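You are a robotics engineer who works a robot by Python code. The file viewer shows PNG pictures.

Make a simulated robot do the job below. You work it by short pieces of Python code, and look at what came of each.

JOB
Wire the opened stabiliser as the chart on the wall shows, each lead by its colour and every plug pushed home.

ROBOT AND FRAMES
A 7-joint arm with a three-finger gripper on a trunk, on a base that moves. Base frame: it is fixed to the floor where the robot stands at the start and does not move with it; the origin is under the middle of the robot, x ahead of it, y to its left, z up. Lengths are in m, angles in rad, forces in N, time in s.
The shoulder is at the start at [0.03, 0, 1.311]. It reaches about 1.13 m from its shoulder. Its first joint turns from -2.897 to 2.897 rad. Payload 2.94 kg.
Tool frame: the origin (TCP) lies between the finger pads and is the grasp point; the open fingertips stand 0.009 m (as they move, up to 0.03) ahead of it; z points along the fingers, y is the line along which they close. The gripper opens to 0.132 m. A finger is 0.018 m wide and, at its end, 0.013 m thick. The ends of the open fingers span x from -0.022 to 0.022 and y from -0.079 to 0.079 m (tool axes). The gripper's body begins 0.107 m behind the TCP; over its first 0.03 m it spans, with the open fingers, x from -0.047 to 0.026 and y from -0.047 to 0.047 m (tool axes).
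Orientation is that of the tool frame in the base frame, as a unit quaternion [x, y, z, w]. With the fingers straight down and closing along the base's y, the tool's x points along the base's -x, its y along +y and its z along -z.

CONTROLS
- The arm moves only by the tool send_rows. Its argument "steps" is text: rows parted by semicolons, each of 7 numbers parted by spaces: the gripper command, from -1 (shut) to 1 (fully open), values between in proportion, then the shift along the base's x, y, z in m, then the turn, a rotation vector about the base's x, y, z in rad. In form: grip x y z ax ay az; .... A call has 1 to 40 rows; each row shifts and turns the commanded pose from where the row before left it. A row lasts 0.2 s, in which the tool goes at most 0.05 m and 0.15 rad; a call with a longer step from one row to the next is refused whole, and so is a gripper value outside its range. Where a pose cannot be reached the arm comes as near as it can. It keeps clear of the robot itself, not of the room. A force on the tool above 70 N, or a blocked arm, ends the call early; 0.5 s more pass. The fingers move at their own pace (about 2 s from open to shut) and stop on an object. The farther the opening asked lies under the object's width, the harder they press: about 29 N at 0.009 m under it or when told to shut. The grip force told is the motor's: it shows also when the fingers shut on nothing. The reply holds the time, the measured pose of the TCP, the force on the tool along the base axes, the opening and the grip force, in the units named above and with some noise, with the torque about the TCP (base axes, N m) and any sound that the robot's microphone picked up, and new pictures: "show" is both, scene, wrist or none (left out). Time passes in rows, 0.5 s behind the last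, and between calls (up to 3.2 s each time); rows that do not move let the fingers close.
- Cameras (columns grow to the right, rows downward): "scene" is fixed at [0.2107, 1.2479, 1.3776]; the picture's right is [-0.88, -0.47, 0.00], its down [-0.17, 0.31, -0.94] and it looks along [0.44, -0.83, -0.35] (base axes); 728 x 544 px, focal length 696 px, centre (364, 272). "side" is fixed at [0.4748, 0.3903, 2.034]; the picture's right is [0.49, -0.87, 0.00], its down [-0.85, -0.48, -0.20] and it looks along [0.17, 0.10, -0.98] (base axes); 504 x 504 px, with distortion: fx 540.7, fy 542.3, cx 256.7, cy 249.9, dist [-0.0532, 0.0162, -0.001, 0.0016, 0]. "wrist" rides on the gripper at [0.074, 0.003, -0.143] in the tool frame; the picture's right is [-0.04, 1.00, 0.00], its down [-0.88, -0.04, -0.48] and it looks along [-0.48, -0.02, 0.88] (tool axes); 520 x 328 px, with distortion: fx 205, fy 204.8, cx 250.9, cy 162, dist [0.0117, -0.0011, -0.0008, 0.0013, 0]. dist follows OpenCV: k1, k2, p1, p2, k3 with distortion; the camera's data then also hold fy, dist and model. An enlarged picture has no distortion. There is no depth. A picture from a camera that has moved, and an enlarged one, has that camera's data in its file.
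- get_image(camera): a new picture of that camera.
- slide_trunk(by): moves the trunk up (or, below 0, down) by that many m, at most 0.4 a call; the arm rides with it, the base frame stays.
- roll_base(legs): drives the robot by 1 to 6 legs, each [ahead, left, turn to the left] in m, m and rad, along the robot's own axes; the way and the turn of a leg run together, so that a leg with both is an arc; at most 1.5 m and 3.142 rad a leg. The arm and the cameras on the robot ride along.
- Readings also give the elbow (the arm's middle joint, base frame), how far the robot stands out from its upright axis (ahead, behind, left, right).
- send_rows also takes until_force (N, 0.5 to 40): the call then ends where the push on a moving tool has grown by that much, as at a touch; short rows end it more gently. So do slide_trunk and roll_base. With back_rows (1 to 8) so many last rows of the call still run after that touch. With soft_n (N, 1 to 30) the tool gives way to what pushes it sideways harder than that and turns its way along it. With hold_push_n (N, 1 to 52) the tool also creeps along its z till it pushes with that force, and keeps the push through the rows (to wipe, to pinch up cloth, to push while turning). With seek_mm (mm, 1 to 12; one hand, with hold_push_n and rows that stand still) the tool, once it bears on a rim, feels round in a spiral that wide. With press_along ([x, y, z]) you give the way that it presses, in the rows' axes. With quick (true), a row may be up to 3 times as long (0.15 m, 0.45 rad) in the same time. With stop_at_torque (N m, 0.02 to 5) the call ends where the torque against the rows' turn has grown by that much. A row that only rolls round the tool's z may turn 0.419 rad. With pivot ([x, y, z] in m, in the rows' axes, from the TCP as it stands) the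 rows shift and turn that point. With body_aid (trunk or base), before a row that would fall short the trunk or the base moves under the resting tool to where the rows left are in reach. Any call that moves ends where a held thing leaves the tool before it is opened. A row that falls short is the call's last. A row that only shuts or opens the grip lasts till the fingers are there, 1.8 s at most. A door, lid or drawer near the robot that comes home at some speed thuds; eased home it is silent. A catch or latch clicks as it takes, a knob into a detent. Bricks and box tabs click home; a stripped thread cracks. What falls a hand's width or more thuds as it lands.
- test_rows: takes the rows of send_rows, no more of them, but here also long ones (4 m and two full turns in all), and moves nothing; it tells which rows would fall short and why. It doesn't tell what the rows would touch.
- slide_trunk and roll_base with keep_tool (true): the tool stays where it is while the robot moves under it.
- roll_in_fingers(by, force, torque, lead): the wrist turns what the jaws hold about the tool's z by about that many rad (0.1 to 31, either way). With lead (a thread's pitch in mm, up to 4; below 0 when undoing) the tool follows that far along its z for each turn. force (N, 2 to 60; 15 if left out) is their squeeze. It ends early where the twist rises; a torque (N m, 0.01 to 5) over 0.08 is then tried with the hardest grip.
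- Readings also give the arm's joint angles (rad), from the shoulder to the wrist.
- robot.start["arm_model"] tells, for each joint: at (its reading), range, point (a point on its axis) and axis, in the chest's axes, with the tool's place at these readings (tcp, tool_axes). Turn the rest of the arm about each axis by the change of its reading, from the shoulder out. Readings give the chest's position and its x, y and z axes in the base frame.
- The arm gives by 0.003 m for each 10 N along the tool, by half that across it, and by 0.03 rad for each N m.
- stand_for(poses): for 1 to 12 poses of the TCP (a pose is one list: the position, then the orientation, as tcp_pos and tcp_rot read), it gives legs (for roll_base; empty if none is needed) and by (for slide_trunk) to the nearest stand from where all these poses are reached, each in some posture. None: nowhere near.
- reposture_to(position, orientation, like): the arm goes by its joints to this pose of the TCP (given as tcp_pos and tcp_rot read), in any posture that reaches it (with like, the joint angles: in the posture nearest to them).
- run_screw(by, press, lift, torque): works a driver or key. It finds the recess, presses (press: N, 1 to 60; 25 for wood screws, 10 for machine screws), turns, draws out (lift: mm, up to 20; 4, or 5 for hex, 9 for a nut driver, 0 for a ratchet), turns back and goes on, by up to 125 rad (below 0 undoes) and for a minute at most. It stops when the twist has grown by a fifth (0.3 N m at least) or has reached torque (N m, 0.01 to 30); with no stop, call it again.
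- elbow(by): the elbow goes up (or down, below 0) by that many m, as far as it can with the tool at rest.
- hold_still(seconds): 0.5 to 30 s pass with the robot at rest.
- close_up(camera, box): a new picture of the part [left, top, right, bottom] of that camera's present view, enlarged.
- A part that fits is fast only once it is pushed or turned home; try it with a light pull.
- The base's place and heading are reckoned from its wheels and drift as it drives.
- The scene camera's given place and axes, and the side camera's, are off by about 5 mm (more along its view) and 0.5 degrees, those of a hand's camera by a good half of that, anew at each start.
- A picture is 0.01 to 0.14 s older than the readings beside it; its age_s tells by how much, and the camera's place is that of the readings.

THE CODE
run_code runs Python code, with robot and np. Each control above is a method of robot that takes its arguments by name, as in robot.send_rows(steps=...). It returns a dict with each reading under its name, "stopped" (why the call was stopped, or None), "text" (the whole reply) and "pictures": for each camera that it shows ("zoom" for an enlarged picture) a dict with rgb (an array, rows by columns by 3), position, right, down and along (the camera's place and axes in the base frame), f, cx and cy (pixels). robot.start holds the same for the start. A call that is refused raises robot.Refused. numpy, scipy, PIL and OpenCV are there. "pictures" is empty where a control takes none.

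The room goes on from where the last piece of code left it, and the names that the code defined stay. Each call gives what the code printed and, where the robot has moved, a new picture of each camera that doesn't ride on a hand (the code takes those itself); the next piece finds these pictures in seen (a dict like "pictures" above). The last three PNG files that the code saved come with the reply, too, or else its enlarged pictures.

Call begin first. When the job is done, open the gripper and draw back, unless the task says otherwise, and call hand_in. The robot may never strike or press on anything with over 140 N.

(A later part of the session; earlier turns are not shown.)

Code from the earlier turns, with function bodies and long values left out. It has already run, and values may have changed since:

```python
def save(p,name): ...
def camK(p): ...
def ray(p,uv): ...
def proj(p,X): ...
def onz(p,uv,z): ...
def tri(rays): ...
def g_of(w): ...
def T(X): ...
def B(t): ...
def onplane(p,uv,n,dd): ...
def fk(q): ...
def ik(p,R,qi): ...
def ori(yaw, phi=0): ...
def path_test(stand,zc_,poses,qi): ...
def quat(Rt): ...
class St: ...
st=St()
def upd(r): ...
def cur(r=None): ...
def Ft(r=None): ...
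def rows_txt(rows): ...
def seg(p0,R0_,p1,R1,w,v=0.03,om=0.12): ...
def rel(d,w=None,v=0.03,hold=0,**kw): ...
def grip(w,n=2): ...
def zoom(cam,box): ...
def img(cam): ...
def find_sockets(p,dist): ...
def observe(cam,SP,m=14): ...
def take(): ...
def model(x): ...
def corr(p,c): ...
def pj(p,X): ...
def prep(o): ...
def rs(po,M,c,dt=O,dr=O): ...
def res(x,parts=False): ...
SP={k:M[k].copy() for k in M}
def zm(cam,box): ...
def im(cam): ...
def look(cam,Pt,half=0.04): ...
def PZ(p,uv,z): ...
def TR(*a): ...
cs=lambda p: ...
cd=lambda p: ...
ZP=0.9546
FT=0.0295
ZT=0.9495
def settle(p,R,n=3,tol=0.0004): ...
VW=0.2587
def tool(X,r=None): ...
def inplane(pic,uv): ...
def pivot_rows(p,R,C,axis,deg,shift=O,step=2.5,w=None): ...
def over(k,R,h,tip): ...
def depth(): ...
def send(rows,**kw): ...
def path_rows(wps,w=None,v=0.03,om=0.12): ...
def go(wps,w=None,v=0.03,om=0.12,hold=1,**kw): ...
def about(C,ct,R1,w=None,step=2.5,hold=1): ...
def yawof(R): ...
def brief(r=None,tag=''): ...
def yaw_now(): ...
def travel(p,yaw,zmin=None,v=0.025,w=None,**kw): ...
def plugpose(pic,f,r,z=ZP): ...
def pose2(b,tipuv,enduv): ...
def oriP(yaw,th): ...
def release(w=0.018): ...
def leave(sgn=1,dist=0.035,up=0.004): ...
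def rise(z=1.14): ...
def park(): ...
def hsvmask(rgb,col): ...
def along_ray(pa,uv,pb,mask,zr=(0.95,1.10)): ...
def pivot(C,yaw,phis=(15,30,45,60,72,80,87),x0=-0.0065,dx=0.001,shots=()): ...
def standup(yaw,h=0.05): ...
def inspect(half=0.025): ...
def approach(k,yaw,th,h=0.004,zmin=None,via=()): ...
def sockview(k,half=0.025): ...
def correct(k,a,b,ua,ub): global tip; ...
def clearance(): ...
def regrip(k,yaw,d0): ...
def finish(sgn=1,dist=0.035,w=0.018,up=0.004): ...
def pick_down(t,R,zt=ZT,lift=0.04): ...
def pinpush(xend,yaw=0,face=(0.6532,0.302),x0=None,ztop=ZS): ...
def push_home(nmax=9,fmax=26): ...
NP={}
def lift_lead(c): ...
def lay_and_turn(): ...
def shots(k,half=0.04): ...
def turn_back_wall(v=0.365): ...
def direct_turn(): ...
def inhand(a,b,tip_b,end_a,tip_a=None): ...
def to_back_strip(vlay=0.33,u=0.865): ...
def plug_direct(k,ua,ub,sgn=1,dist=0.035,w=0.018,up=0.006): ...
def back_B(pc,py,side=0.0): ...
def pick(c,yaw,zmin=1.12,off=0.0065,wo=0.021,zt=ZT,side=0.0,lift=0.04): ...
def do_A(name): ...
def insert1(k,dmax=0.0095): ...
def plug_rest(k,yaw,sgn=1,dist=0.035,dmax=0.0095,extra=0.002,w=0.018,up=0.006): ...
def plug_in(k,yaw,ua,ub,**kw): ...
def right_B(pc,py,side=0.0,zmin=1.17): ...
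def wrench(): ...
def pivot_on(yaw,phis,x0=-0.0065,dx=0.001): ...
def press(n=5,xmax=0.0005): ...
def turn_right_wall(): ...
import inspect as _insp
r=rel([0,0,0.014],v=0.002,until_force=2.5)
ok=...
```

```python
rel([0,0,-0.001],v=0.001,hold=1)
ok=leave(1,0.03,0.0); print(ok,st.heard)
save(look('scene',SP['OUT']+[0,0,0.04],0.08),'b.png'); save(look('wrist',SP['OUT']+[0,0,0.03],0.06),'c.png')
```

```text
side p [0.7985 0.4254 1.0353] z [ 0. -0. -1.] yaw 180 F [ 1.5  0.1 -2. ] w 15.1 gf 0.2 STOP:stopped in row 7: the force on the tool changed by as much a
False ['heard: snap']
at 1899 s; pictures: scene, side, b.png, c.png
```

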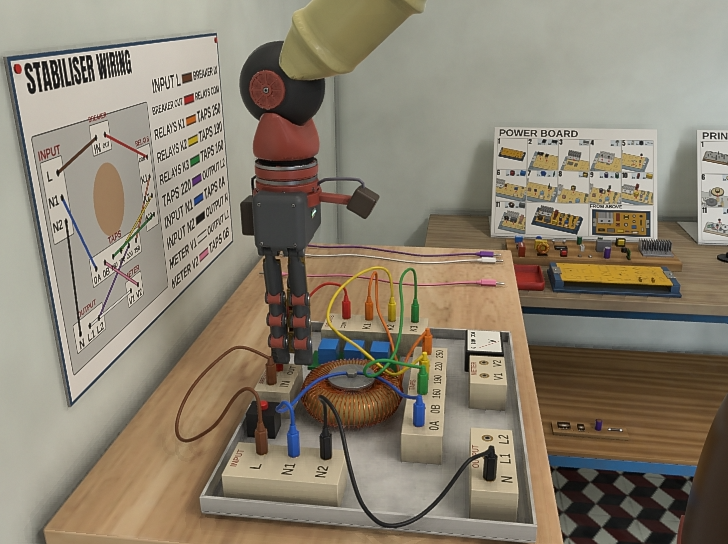

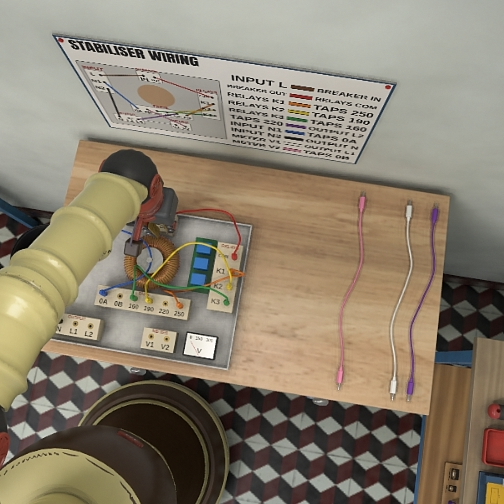

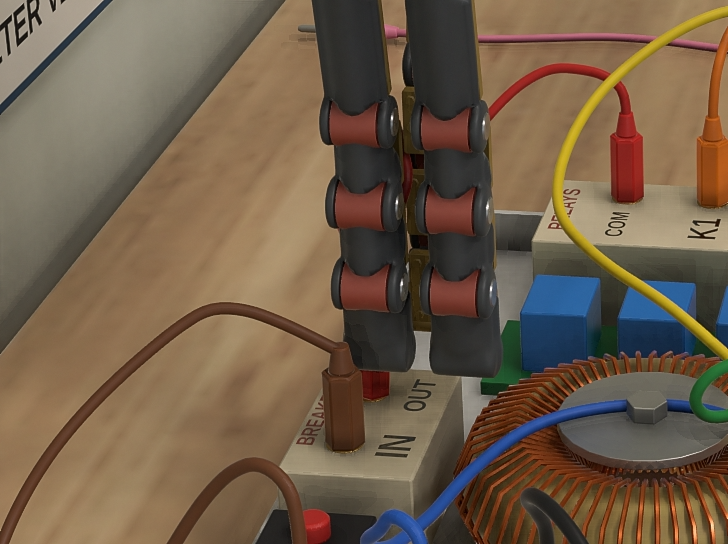

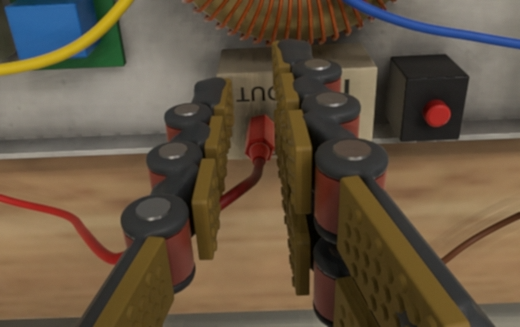

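```python
rel([0.004,0,-0.007],v=0.002,hold=1); brief()
p,R=cur()
save(look('scene',p+R@[-0.005,-0.008,-0.02],0.035),'b.png'); save(look('wrist',p+R@[-0.005,-0.008,-0.025],0.03),'c.png'); save(look('side',p+R@[-0.005,-0.02,-0.02],0.06),'a.png')
```

```text
p [0.8026 0.4265 1.0292] z [ 0. -0. -1.] yaw 180 F [-0.9  0.3  0.3] w 15.1 gf 0.0
at 1900 s; pictures: scene, side, b.png, c.png, a.png
```

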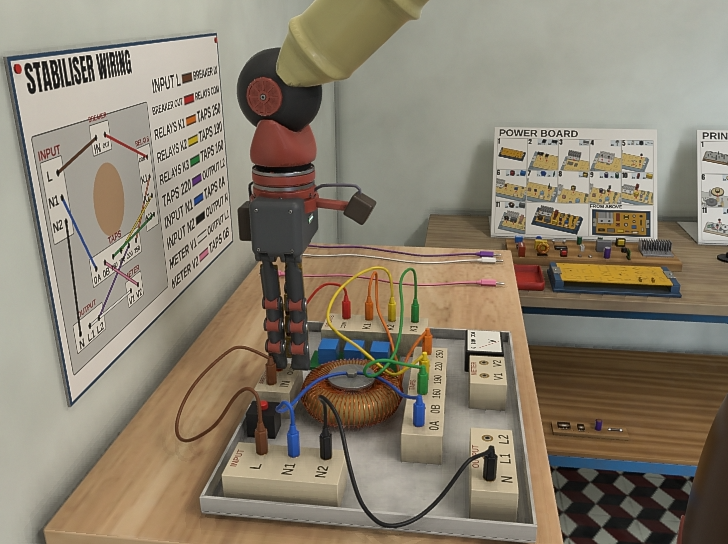

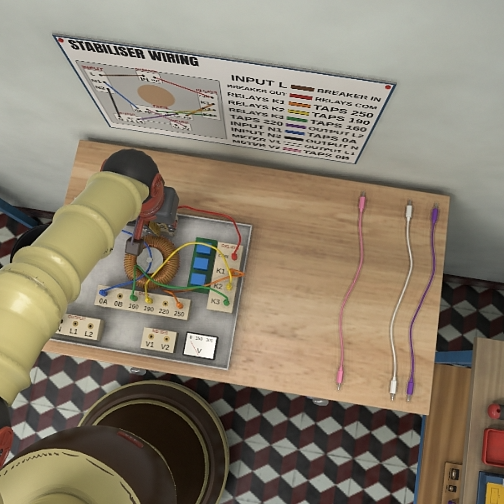

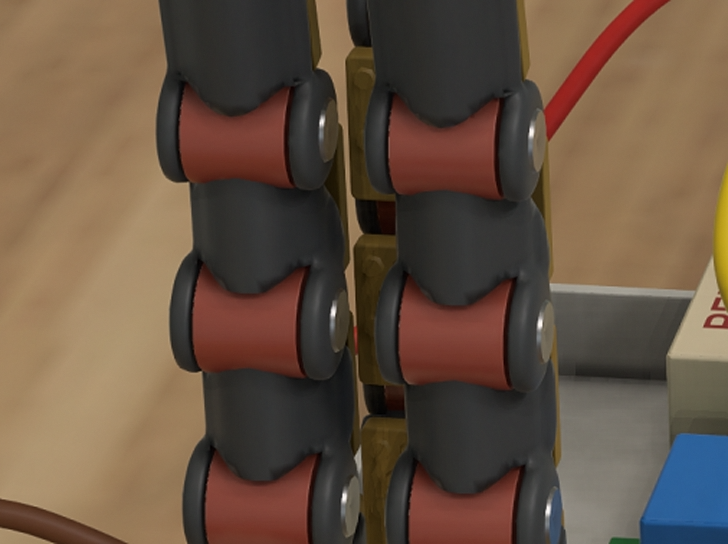

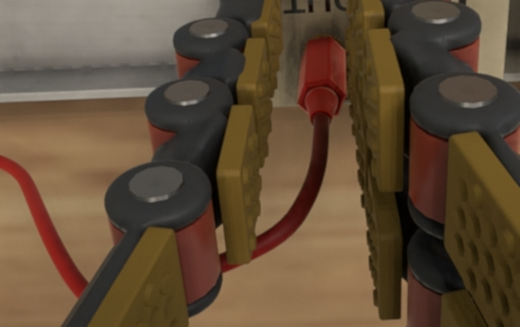

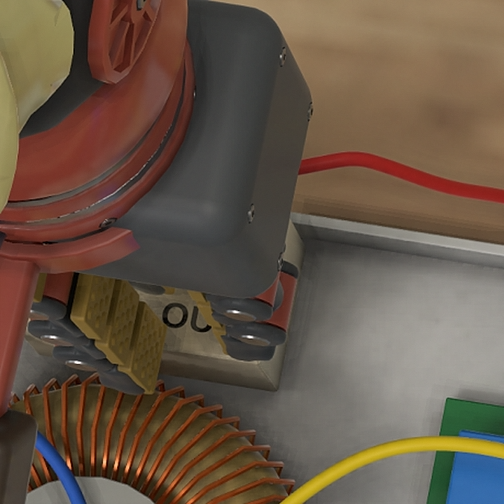

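```python
r=rel([-0.02,-0.001,0.003],v=0.002,until_force=2.5); brief()
p,R=cur()
save(look('scene',p+R@[-0.015,-0.008,-0.01],0.06),'b.png'); save(look('wrist',p+R@[-0.015,-0.008,-0.015],0.05),'c.png'); save(look('side',p+R@[-0.005,-0.04,-0.02],0.09),'a.png')
```

```text
p [0.7814 0.4259 1.0341] z [ 0.01 -0.   -1.  ] yaw 180 F [-0.6  0.7 -1.2] w 14.7 gf 0.0
at 1903 s; pictures: scene, side, b.png, c.png, a.png
```

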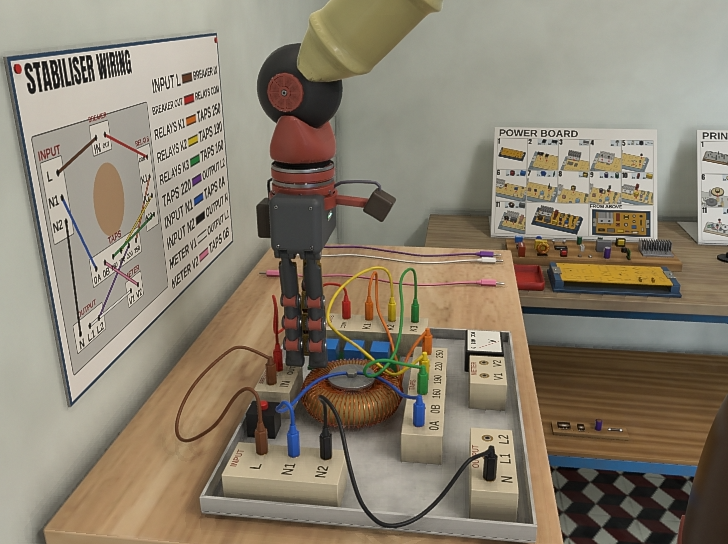

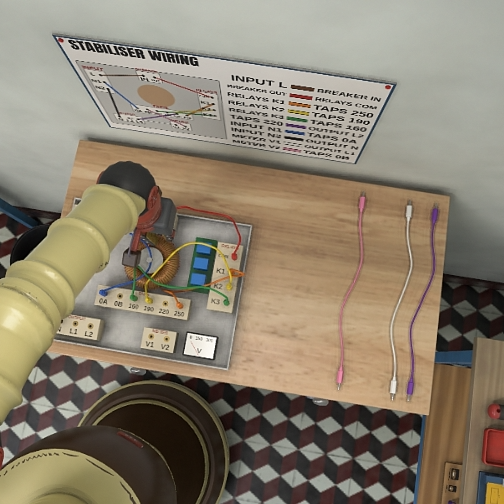

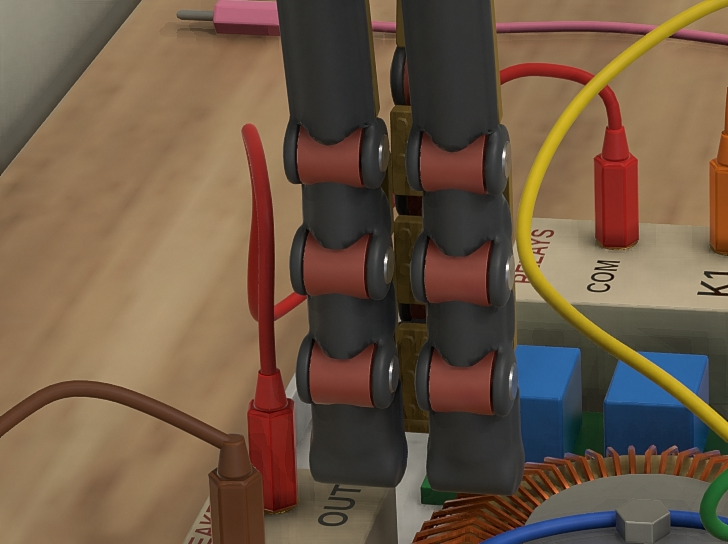

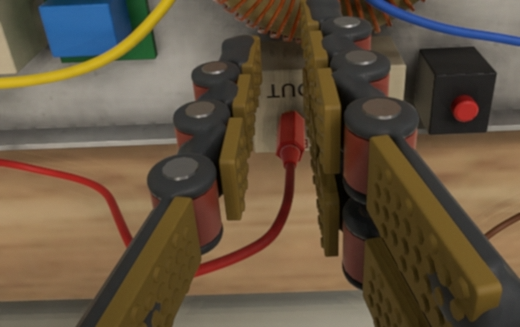

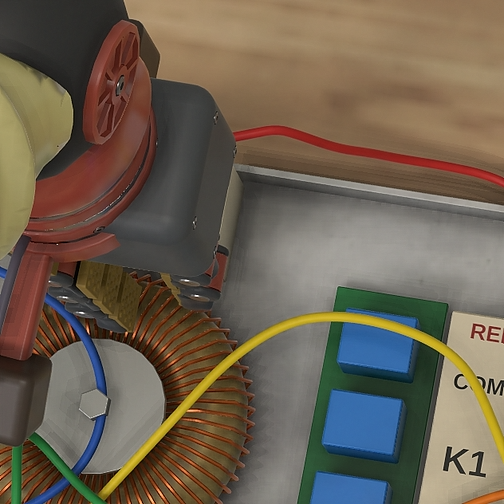

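```python
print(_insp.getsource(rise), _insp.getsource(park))
rise(1.17); park(); brief(); print(st.heard)
save(look('side',np.array([0.70,0.42,0.99]),0.2),'a.png'); save(look('scene',np.array([0.68,0.42,1.0]),0.13),'b.png')
print({k:v.round(4).tolist() for k,v in SP.items()}); print(NP)
```

```text
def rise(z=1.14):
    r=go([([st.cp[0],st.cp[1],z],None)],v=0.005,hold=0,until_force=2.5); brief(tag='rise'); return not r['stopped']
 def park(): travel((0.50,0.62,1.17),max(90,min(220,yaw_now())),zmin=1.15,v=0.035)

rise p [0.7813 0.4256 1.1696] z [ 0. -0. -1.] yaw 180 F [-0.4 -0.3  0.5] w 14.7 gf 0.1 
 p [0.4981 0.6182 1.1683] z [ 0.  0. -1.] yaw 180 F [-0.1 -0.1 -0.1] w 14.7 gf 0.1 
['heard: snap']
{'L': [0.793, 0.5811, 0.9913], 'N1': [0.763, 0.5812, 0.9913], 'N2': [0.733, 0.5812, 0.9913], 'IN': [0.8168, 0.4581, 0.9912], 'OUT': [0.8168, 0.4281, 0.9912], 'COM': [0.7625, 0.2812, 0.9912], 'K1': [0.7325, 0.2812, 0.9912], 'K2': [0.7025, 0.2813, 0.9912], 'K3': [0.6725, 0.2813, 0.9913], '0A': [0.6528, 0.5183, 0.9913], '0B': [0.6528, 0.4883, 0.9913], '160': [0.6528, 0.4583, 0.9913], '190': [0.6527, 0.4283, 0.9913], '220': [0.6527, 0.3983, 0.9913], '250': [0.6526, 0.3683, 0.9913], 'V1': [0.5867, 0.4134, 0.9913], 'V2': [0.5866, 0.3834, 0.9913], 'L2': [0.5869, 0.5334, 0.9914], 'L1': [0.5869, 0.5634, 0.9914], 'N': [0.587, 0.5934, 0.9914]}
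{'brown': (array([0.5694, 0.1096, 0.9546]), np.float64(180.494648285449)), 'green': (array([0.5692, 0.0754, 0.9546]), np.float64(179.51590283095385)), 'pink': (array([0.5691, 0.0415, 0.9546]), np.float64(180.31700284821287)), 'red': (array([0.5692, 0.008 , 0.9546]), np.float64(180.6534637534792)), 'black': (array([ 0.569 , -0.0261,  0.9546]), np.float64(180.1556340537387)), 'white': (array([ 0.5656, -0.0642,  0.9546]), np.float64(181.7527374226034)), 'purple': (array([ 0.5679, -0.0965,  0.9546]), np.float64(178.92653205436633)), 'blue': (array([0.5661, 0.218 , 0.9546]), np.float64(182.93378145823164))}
at 1912 s; pictures: scene, side, a.png, b.png
```

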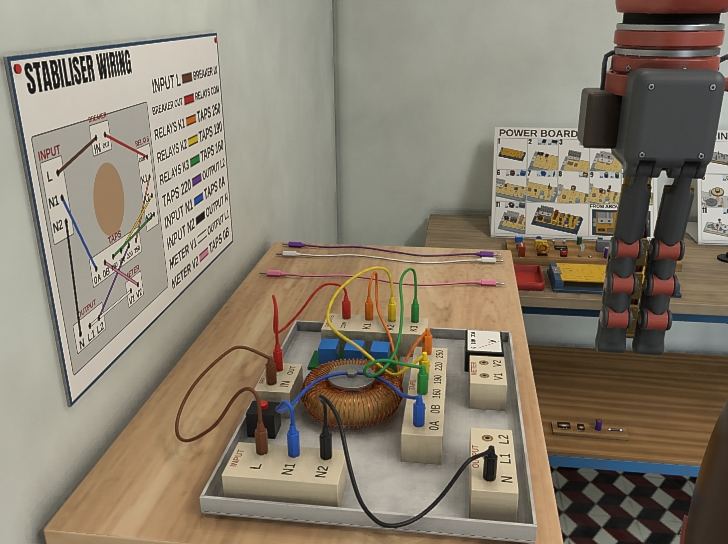

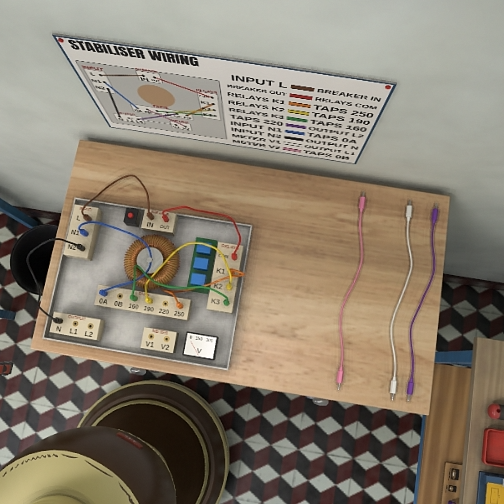

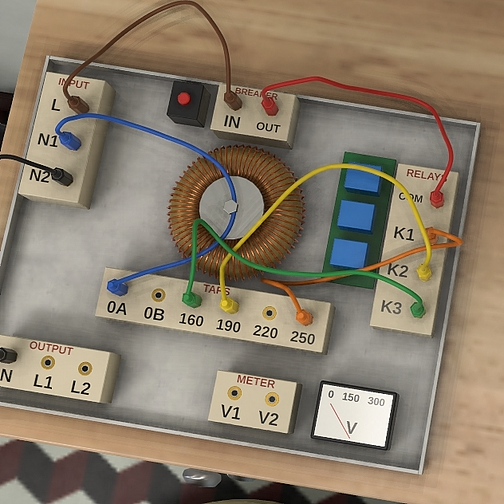

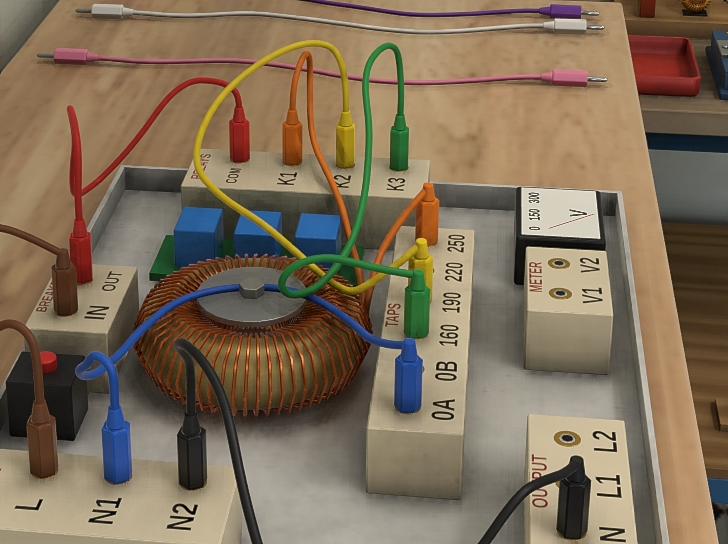

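```python
pc,py=NP['white']
travel((0.54,0.25,1.19),180,zmin=1.19,v=0.035)
travel((pc[0]+0.02,pc[1],1.06),180,zmin=1.17,v=0.03,w=0.019); brief()
a=look('wrist',pc,0.04); save(a,'c.png')
for u_ in (0.62,0.59,0.56):
    wps=[((0.57,pc[1],1.12),ori(180)),((u_-0.01,pc[1],1.25),ori(180)),((u_,pc[1],1.365),ori(180))]
    print(u_,robot.test_rows(steps=rows_txt(path_rows(wps)[0]))['text'])
```

```text
 p [ 0.587  -0.0621  1.0609] z [ 0.  0. -1.] yaw 180 F [ 0.8 -0.5  0.1] w 18.8 gf 0.1 
0.62 every row is in reach
0.59 every row is in reach
0.56 every row is in reach
at 1919 s; pictures: scene, side, c.png
```

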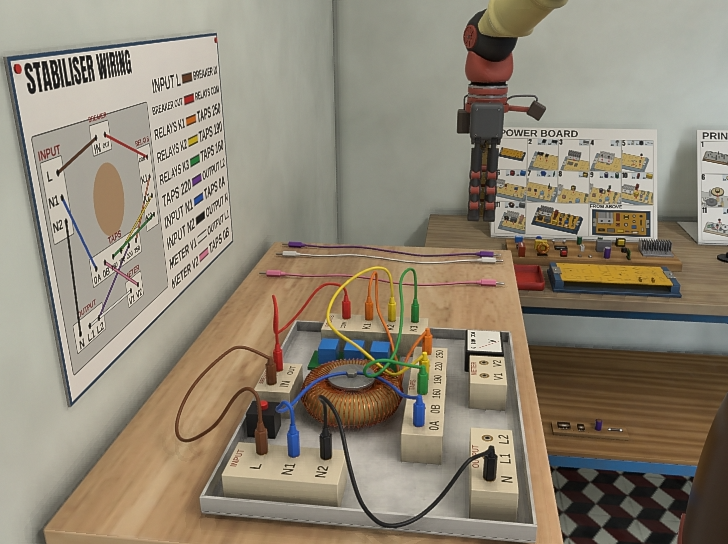

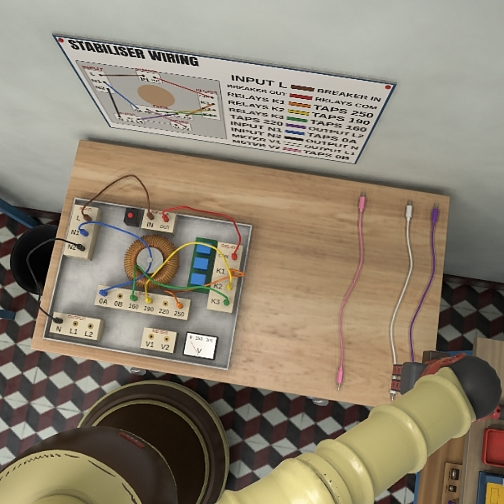

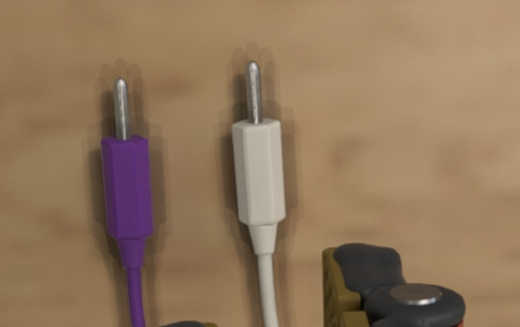

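```python
st.heard=[]
pc,py=plugpose(a,(256,122),(262,222)); NP['purple2']=plugpose(a,(125,139),(130,237))
ok=pick(pc,py,zmin=1.05,wo=0.018); print(ok)
if ok:
    lift_lead(pc)
    p,R=cur(); save(look('wrist',p+R@[0,0,0.02],0.03),'c.png')
print(st.heard)
```

```text
plug len 24.2 [ 0.5679 -0.0646  0.9546] yaw 180.7
plug len 24.0 [ 0.5704 -0.0972  0.9546] yaw 176.6
table p [ 0.5617 -0.0645  0.9786] z [ 0.  0. -1.] yaw 181 F [-0.6  0.   1.3] w 18.2 gf 0.0 STOP:stopped in row 7: the force on the tool changed by as much a
grip 0.0118
True
every row is in reach
 p [ 0.6218 -0.065   1.3604] z [ 0.01  0.   -1.  ] yaw 180 F [-0.1  0.1 -0.2] w 11.8 gf 16.7 
[]
at 1936 s; pictures: scene, side, c.png
```

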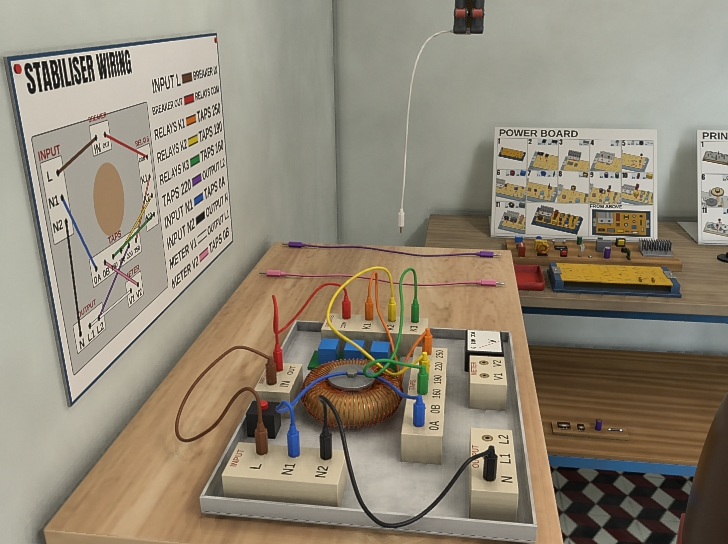

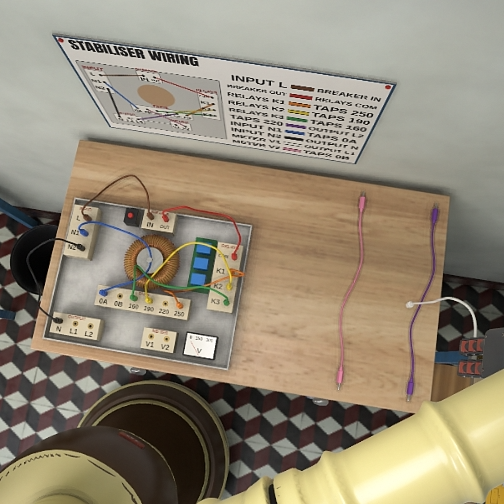

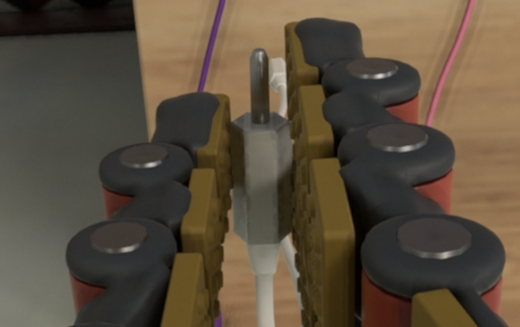

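```python
st.heard=[]
ok=lay_and_turn(); print(ok)
if ok: a,b=inspect()
print(st.heard)
```

```text
wall [-6.4  0.3 24.9] p [0.6213 0.2589 1.0037] z [ 0.  0. -1.] yaw 0 F [-0.2  0.2  1.3] w 11.8 gf 16.9 STOP:stopped in row 12: the force on the tool changed by as much 
  pivot 20:F2 w11.8 | 40:F2 w11.8 | 60:F2 w11.8 | 74:F1 w11.1 | 84:F2 w11.0
  press x-3.1 F3 | x-2.9 F3 | x-0.4 F6 | x1.9 F4 w 0.0093
up p [0.6156 0.2582 1.0508] z [-0. -0. -1.] yaw 0 F [-0.1 -0.5 -0.6] w 7.6 gf 28.8 
True
[]
at 1976 s; pictures: scene, side, b.png, c.png
```

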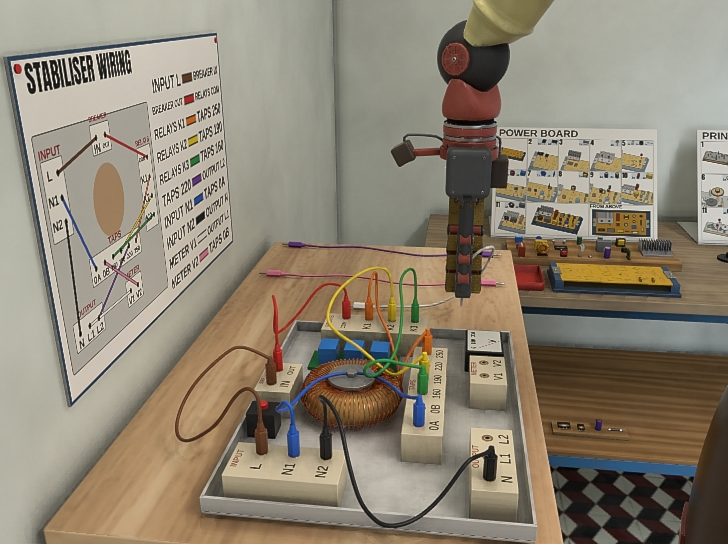

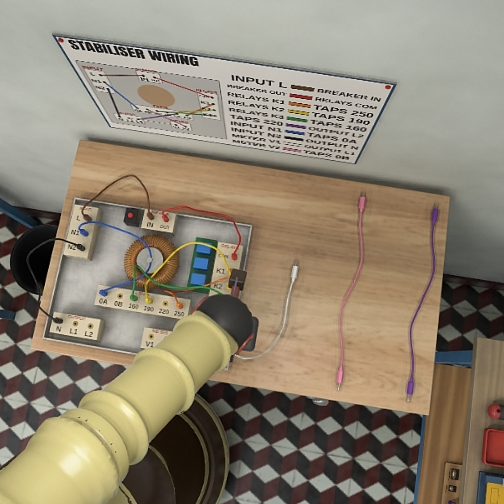

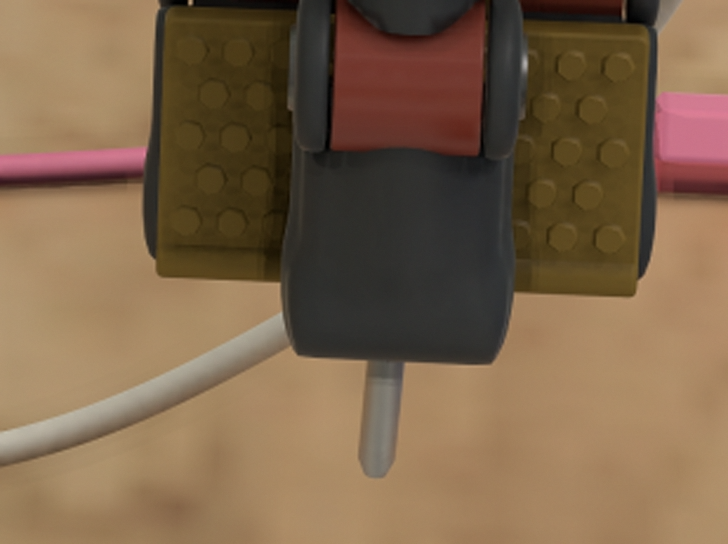

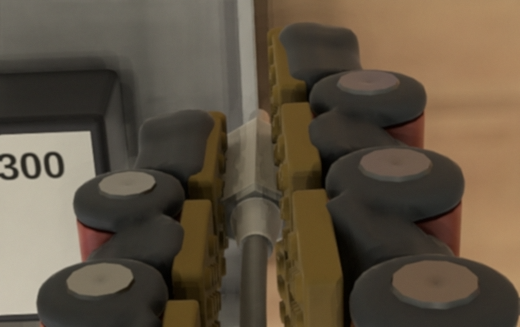

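```python
tip,th=inhand(a,b,(375,477),(255,228))
print(inplane(b,(375,477))*1000,inplane(b,(384,365))*1000)
tip[0]+=0.0015
r=travel((0.60,0.30,1.09),60,v=0.015,until_force=4)
r=travel(over('V1',oriP(90,2),0.02,tip),90,zmin=1.08,v=0.015,until_force=4); brief()
a,b=inspect(); save(look('side',np.array([0.62,0.33,0.99]),0.2),'a.png')
```

```text
tip [-1.8  0.  45.5] end [-0.6 -0.8 -0.5] theta -1.5 psi 1.0
[-1.8238  0.     45.5259] [-2.1943  0.     34.2016]
 p [0.5844 0.4161 1.056 ] z [ 0. -0. -1.] yaw 90 F [ 0.3  0.1 -0.8] w 7.6 gf 29.2
at 1986 s; pictures: scene, side, b.png, c.png, a.png
```

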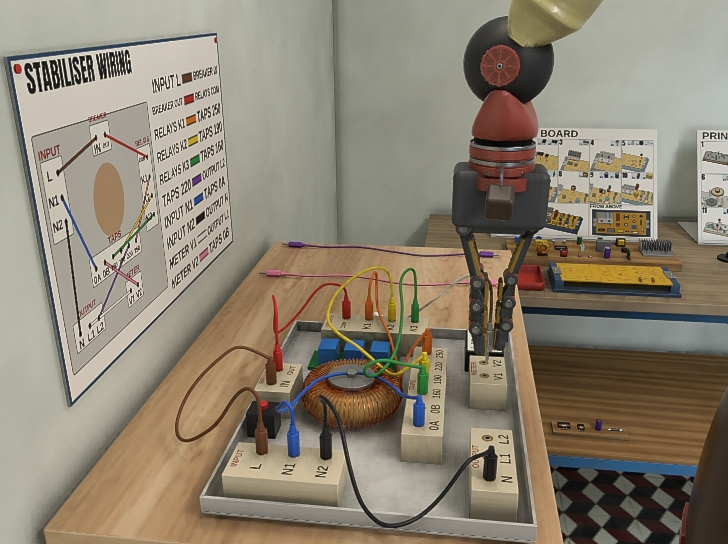

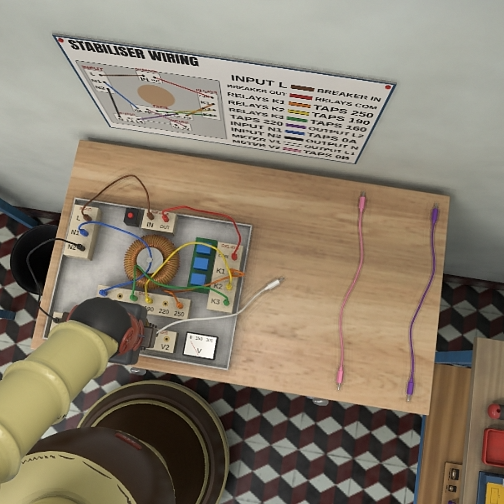

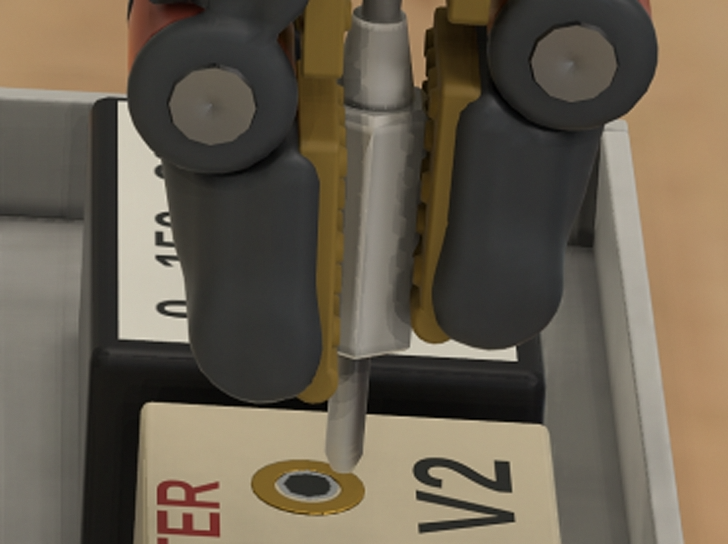

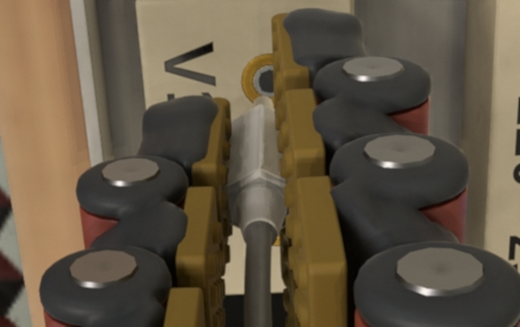

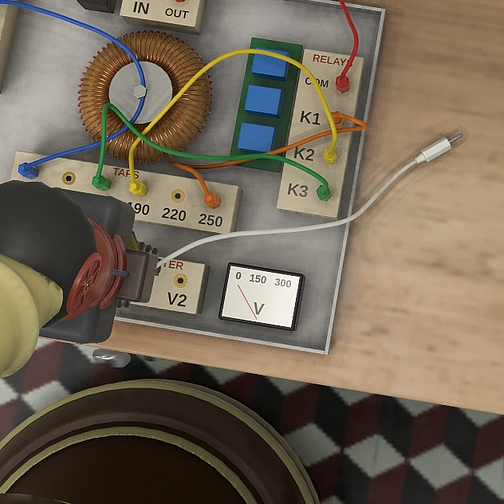

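```python
X,e=TR(a,(262,100),b,(344,470)); print(tool(X)*1000,e,(X-SP['V1'])*1000)
tip=tool(X); th=0.5
Rg=oriP(90,th)
go([(over('V1',Rg,0.010,tip),Rg),(over('V1',Rg,0.004,tip),Rg)],v=0.003,until_force=4); brief()
a,b=sockview('V1')
```

```text
[ 0.4657  0.4653 45.2921] [0.0001 0.0001] [-1.6228  3.0366 19.3602]
 p [0.5868 0.4132 1.0391] z [ 0.   -0.01 -1.  ] yaw 90 F [-0.4  0.   0.5] w 7.6 gf 29.5
at 1988 s; pictures: scene, side, b.png, c.png
```

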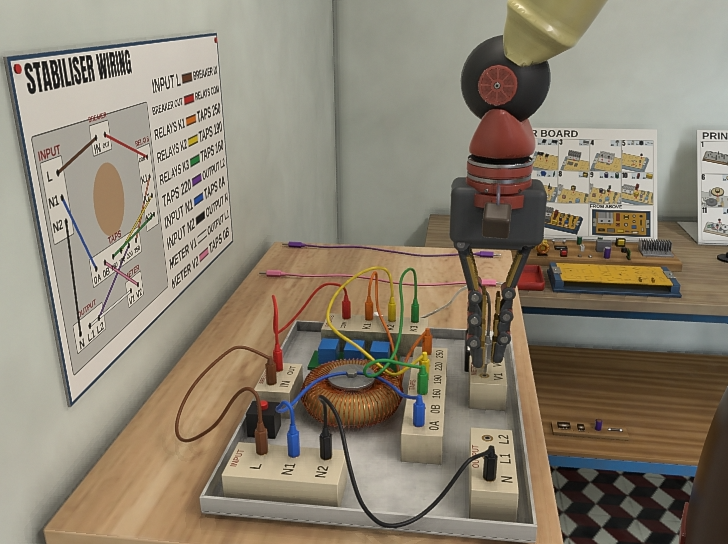

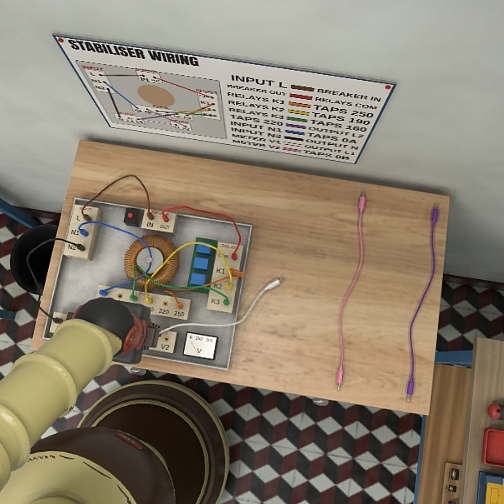

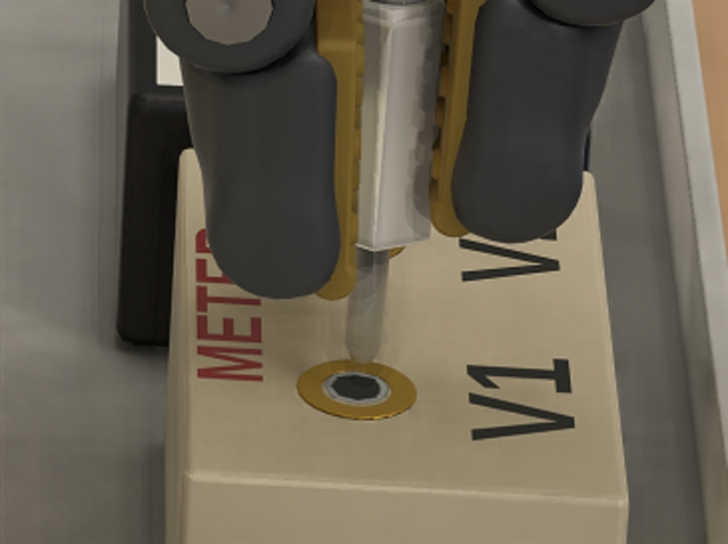

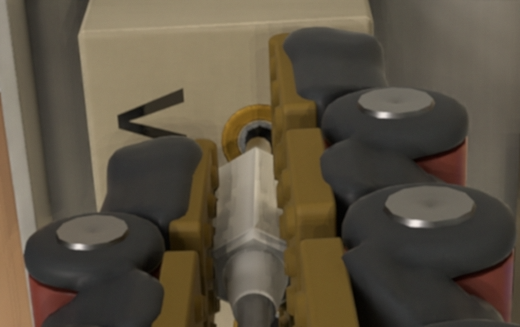

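```python
ok=plug_in('V1',90,(258,141),(363,358),sgn=1,dist=0.04,up=0.008); print(ok,st.heard)
if ok:
    rise(1.16)
    travel((0.64,0.15,1.17),45,zmin=1.17,v=0.03); brief()
    a=look('wrist',np.array([0.74,0.18,ZP]),0.07); save(a,'c.png')
save(look('scene',np.array([0.62,0.35,1.02]),0.12),'b.png')
```

```text
tip-sock [-0.3  1.7  4. ] [0.0001 0.0001] tool [ 2.3 -0.4 43.7]
now [-1.1 -0.7  2.6]
  ins d/F -0.0/-1 2.0/2 4.3/3 7.1/5 8.9/10 9.9/9 clr 4.9 [0.4 0.3] [-4.2  3.9  8.7]
regrip p [0.5873 0.4138 1.0326] z [ 0.  0. -1.] yaw 90 F [0.  0.1 0. ] w 15.6 gf 0.1 
grip 0.0071
   >> ['heard: snap']
  push dz/F 0.1/8 3.2/10 3.3/16 3.4/21 Fxy [-5.6 -0.6] clr 9.5
home True
open p [0.5873 0.4137 1.031 ] z [-0.01 -0.   -1.  ] yaw 90 F [ 0.2 -0.4 -0.7] w 17.6 gf 0.0 
side p [0.5877 0.4548 1.0384] z [-0. -0. -1.] yaw 90 F [0.2 0.7 0.7] w 17.6 gf 0.1 
True ['heard: snap']
rise p [0.5874 0.4548 1.1605] z [-0. -0. -1.] yaw 90 F [-0.9 -0.  -0.3] w 17.6 gf 0.0 
 p [0.6392 0.1499 1.1696] z [ 0.  0. -1.] yaw 45 F [ 0.2 -0.3 -0.8] w 17.6 gf 0.1
at 2016 s; pictures: scene, side, c.png, b.png
```

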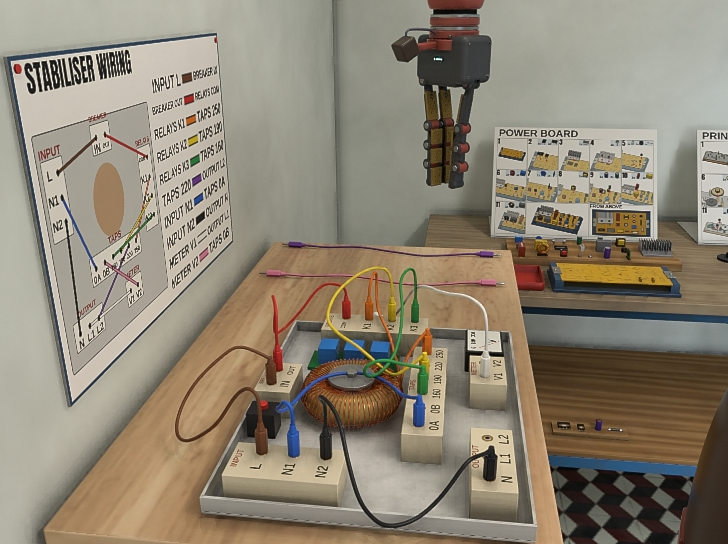

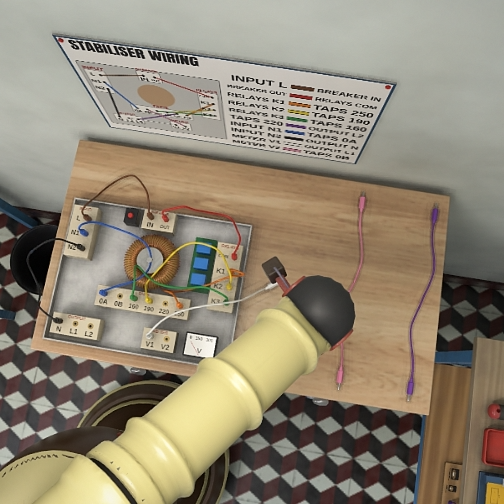

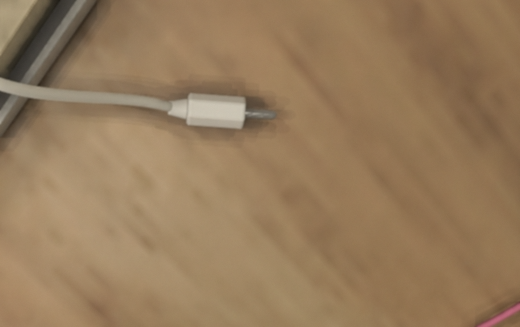

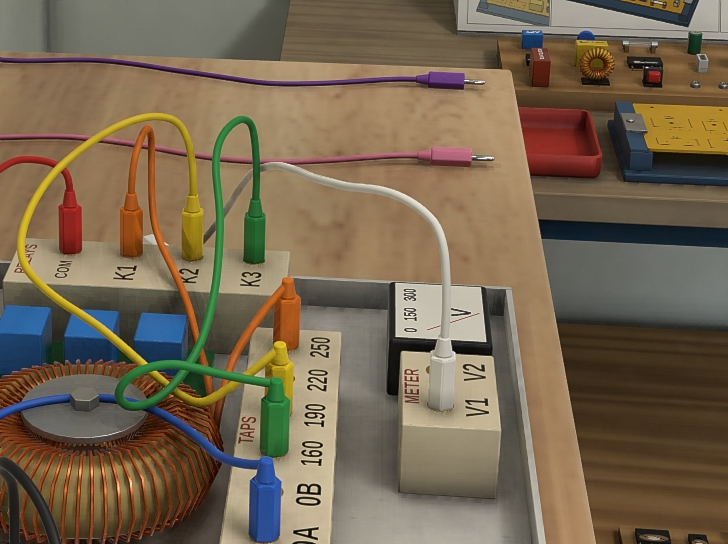

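```python
pc,py=plugpose(a,(245,113),(187,110))
py=py-360 if py>290 else py
wps=[((pc[0],pc[1],1.15),ori(0)),((pc[0],pc[1],1.1),ori(py)),((pc[0],pc[1],0.98),ori(py))]
t_=robot.test_rows(steps=rows_txt(path_rows(wps)[0]))['text']; print(t_)
if 'every row' in t_:
    travel((pc[0]-0.02*np.cos(np.radians(py)),pc[1]-0.02*np.sin(np.radians(py)),1.085),py,zmin=1.15,v=0.02,until_force=3); brief(); print(st.r['text'].split('joint angles')[1][:70])
    a=look('wrist',pc,0.04); save(a,'c.png')
```

```text
plug len 24.6 [0.729  0.1954 0.9546] yaw 309.9
would fall short: row 12, 13, 14, 15 (row 12: joint 7 at its end (1 is at the shoulder); short by 0.005 m and 0.105 rad; another posture of the arm reaches the last pose; with body_aid the robot looks for a place from which the rows are in reach)
at 2016 s; pictures: scene, side
```

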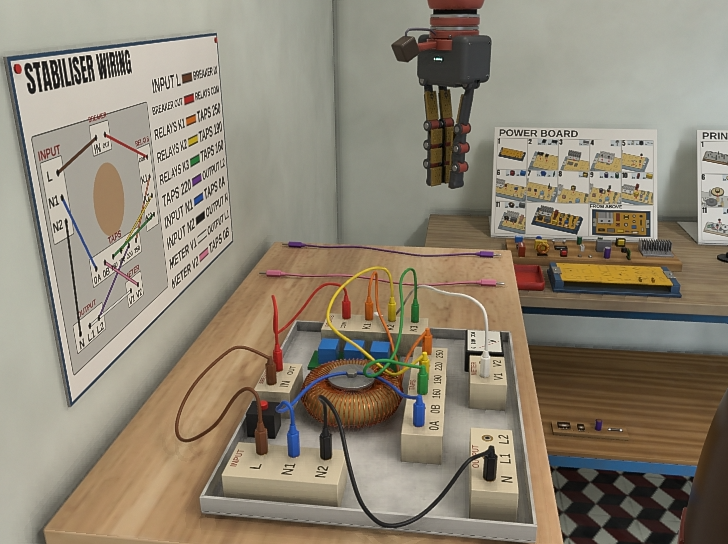

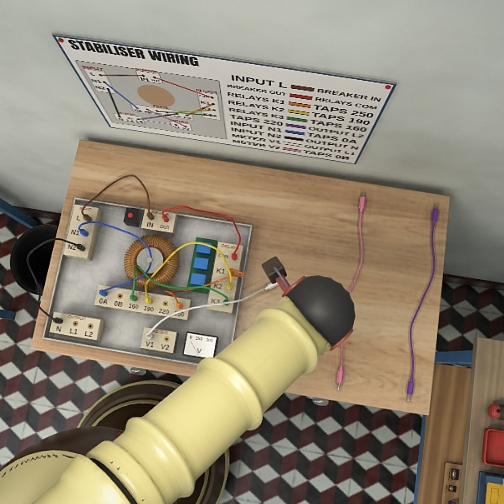

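```python
for yy in (-42,-40,-37,-34):
    wps=[((pc[0],pc[1],1.15),ori(0)),((pc[0],pc[1],1.1),ori(yy)),((pc[0],pc[1],0.978),ori(yy))]
    t_=robot.test_rows(steps=rows_txt(path_rows(wps)[0]))['text']; print(yy,t_[:120])
    if 'every row' in t_: break
py=yy+2
travel((pc[0]-0.02*np.cos(np.radians(py)),pc[1]-0.02*np.sin(np.radians(py)),1.10),py,zmin=1.15,v=0.02,until_force=3); brief(); print(st.r['text'].split('joint angles')[1][:70])
a=look('wrist',pc,0.04); save(a,'c.png')
```

```text
-42 would fall short: row 12, 13, 14 (row 12: joint 7 at its end (1 is at the shoulder); short by 0.007 m and 0.122 rad; ano
-40 would fall short: row 11, 12, 13 (row 11: joint 7 at its end (1 is at the shoulder); short by 0.004 m and 0.07 rad; anot
-37 would fall short: row 12, 13 (row 12: joint 7 at its end (1 is at the shoulder); short by 0.008 m and 0.122 rad; another
-34 would fall short: row 11, 12 (row 11: joint 7 at its end (1 is at the shoulder); short by 0.005 m and 0.07 rad; no clear
   >> ['out of reach, approached as far as the arm can: row 12 (row 12: joint 7 at its end (1 is at the shoulder); short by 0.008 m and 0.105 rad)']
 p [0.7032 0.1994 1.1511] z [ 0.  0. -1.] yaw 336 F [ 0.9 -0.1  0.3] w 17.6 gf 0.1 
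: [0.209, 0.36, 0.049, 1.716, 0.002, 1.011, 3.011]
elbow: [0.2159, 0.5
at 2020 s; pictures: scene, side, c.png
```

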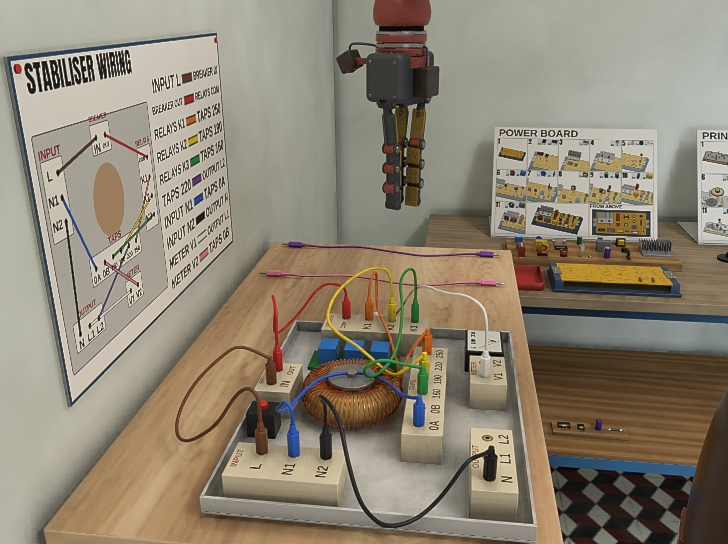

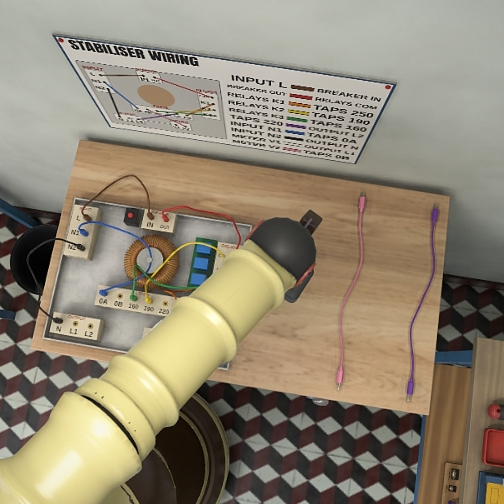

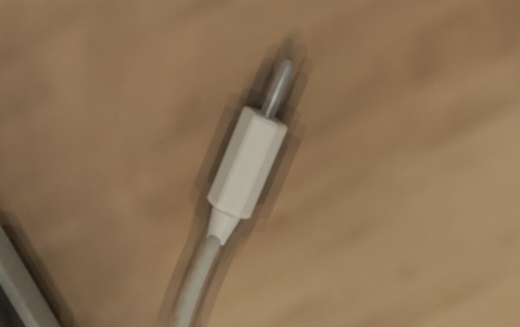

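```python
pc,py0=plugpose(a,(267,116),(229,210))
st.heard=[]
py=-18; R=ori(py); t=np.array([pc[0],pc[1],0])+R[:,0]*0.005+R[:,1]*0.003
go([(t+[0,0,1.10],R),(t+[0,0,ZT+0.06],R)],w=0.032,v=0.012,until_force=3); brief()
r=go([(t+[0,0,ZT+FT+0.0018],R)],v=0.003,until_force=3); brief()
if not r['stopped']:
    for w_ in (0.026,0.020,0.0135): grip(w_,2)
    brief(); grip(0.02,2); rel([0,0,0.06],v=0.008,until_force=3,hold=1)
a=look('wrist',pc,0.04); save(a,'c.png'); print(st.heard)
```

```text
plug len 23.7 [0.7301 0.1981 0.9546] yaw 309.3
 p [0.7315 0.1924 1.0196] z [ 0.    0.01 -1.  ] yaw 346 F [0.  0.1 0.2] w 31.4 gf 0.0 
 p [0.7354 0.1936 0.9845] z [-0.    0.01 -1.  ] yaw 345 F [-0.1  0.4  0.7] w 31.4 gf 0.1 
 p [0.7331 0.1925 0.9838] z [ 0.    0.01 -1.  ] yaw 345 F [0.  0.1 0.6] w 13.8 gf 0.1 
[]
at 2036 s; pictures: scene, side, c.png
```

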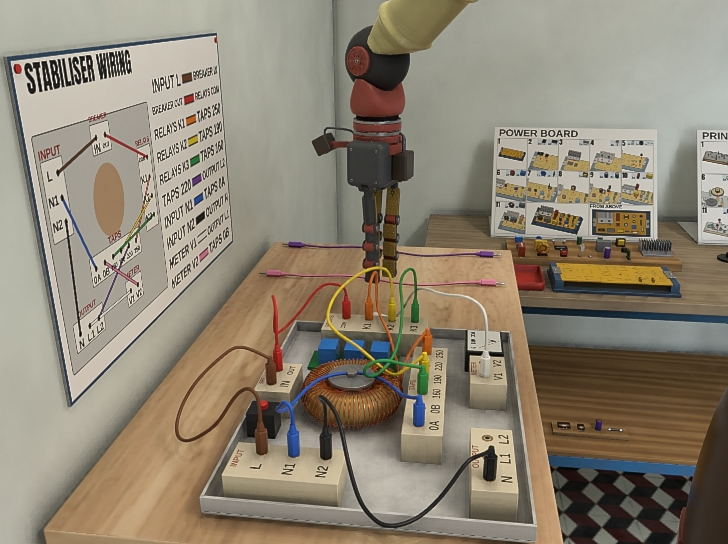

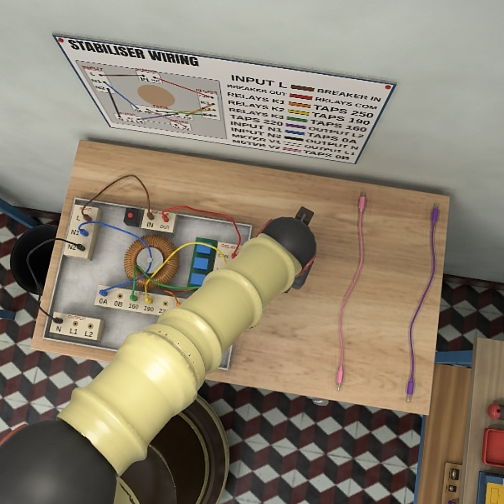

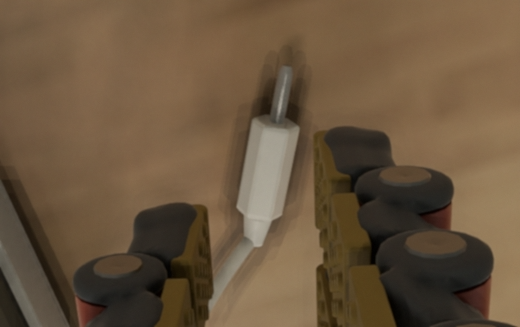

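```python
print(st.cp,cur()[0]); 
pc,py0=plugpose(a,(276,121),(259,214))
```

```text
[0.7338 0.1933 1.0432] [0.7346 0.1941 1.0431]
plug len 24.1 [0.7283 0.1968 0.9546] yaw 332.3
at 2036 s; pictures: none, as the robot has not moved
```

```python
st.heard=[]
ok=pick(pc,-19,zmin=1.04,wo=0.022); print(ok)
if ok:
    for p_,y_ in [((0.70,0.19,1.05),0),((0.63,0.17,1.06),10),((0.60,0.21,1.06),5),((0.62,VW,1.05),0),((0.62,VW,1.03),0)]:
        r=travel(p_,y_,v=0.015,until_force=3.5)
        if r['stopped']: break
brief(); p,R=cur(); save(look('wrist',p+R@[0,0,0.02],0.04),'c.png'); save(look('scene',p+[-0.02,0.05,-0.02],0.1),'b.png'); print(st.heard)
```

```text
table p [0.735  0.1936 0.9791] z [-0. -0. -1.] yaw 341 F [-0.1  0.   2.2] w 21.3 gf 0.0 STOP:stopped in row 7: the force on the tool changed by as much a
grip 0.0117
True
 p [0.6205 0.2585 1.0293] z [ 0. -0. -1.] yaw 360 F [ 0.2 -0.4 -1.7] w 11.7 gf 17.7 
[]
at 2057 s; pictures: scene, side, c.png, b.png
```

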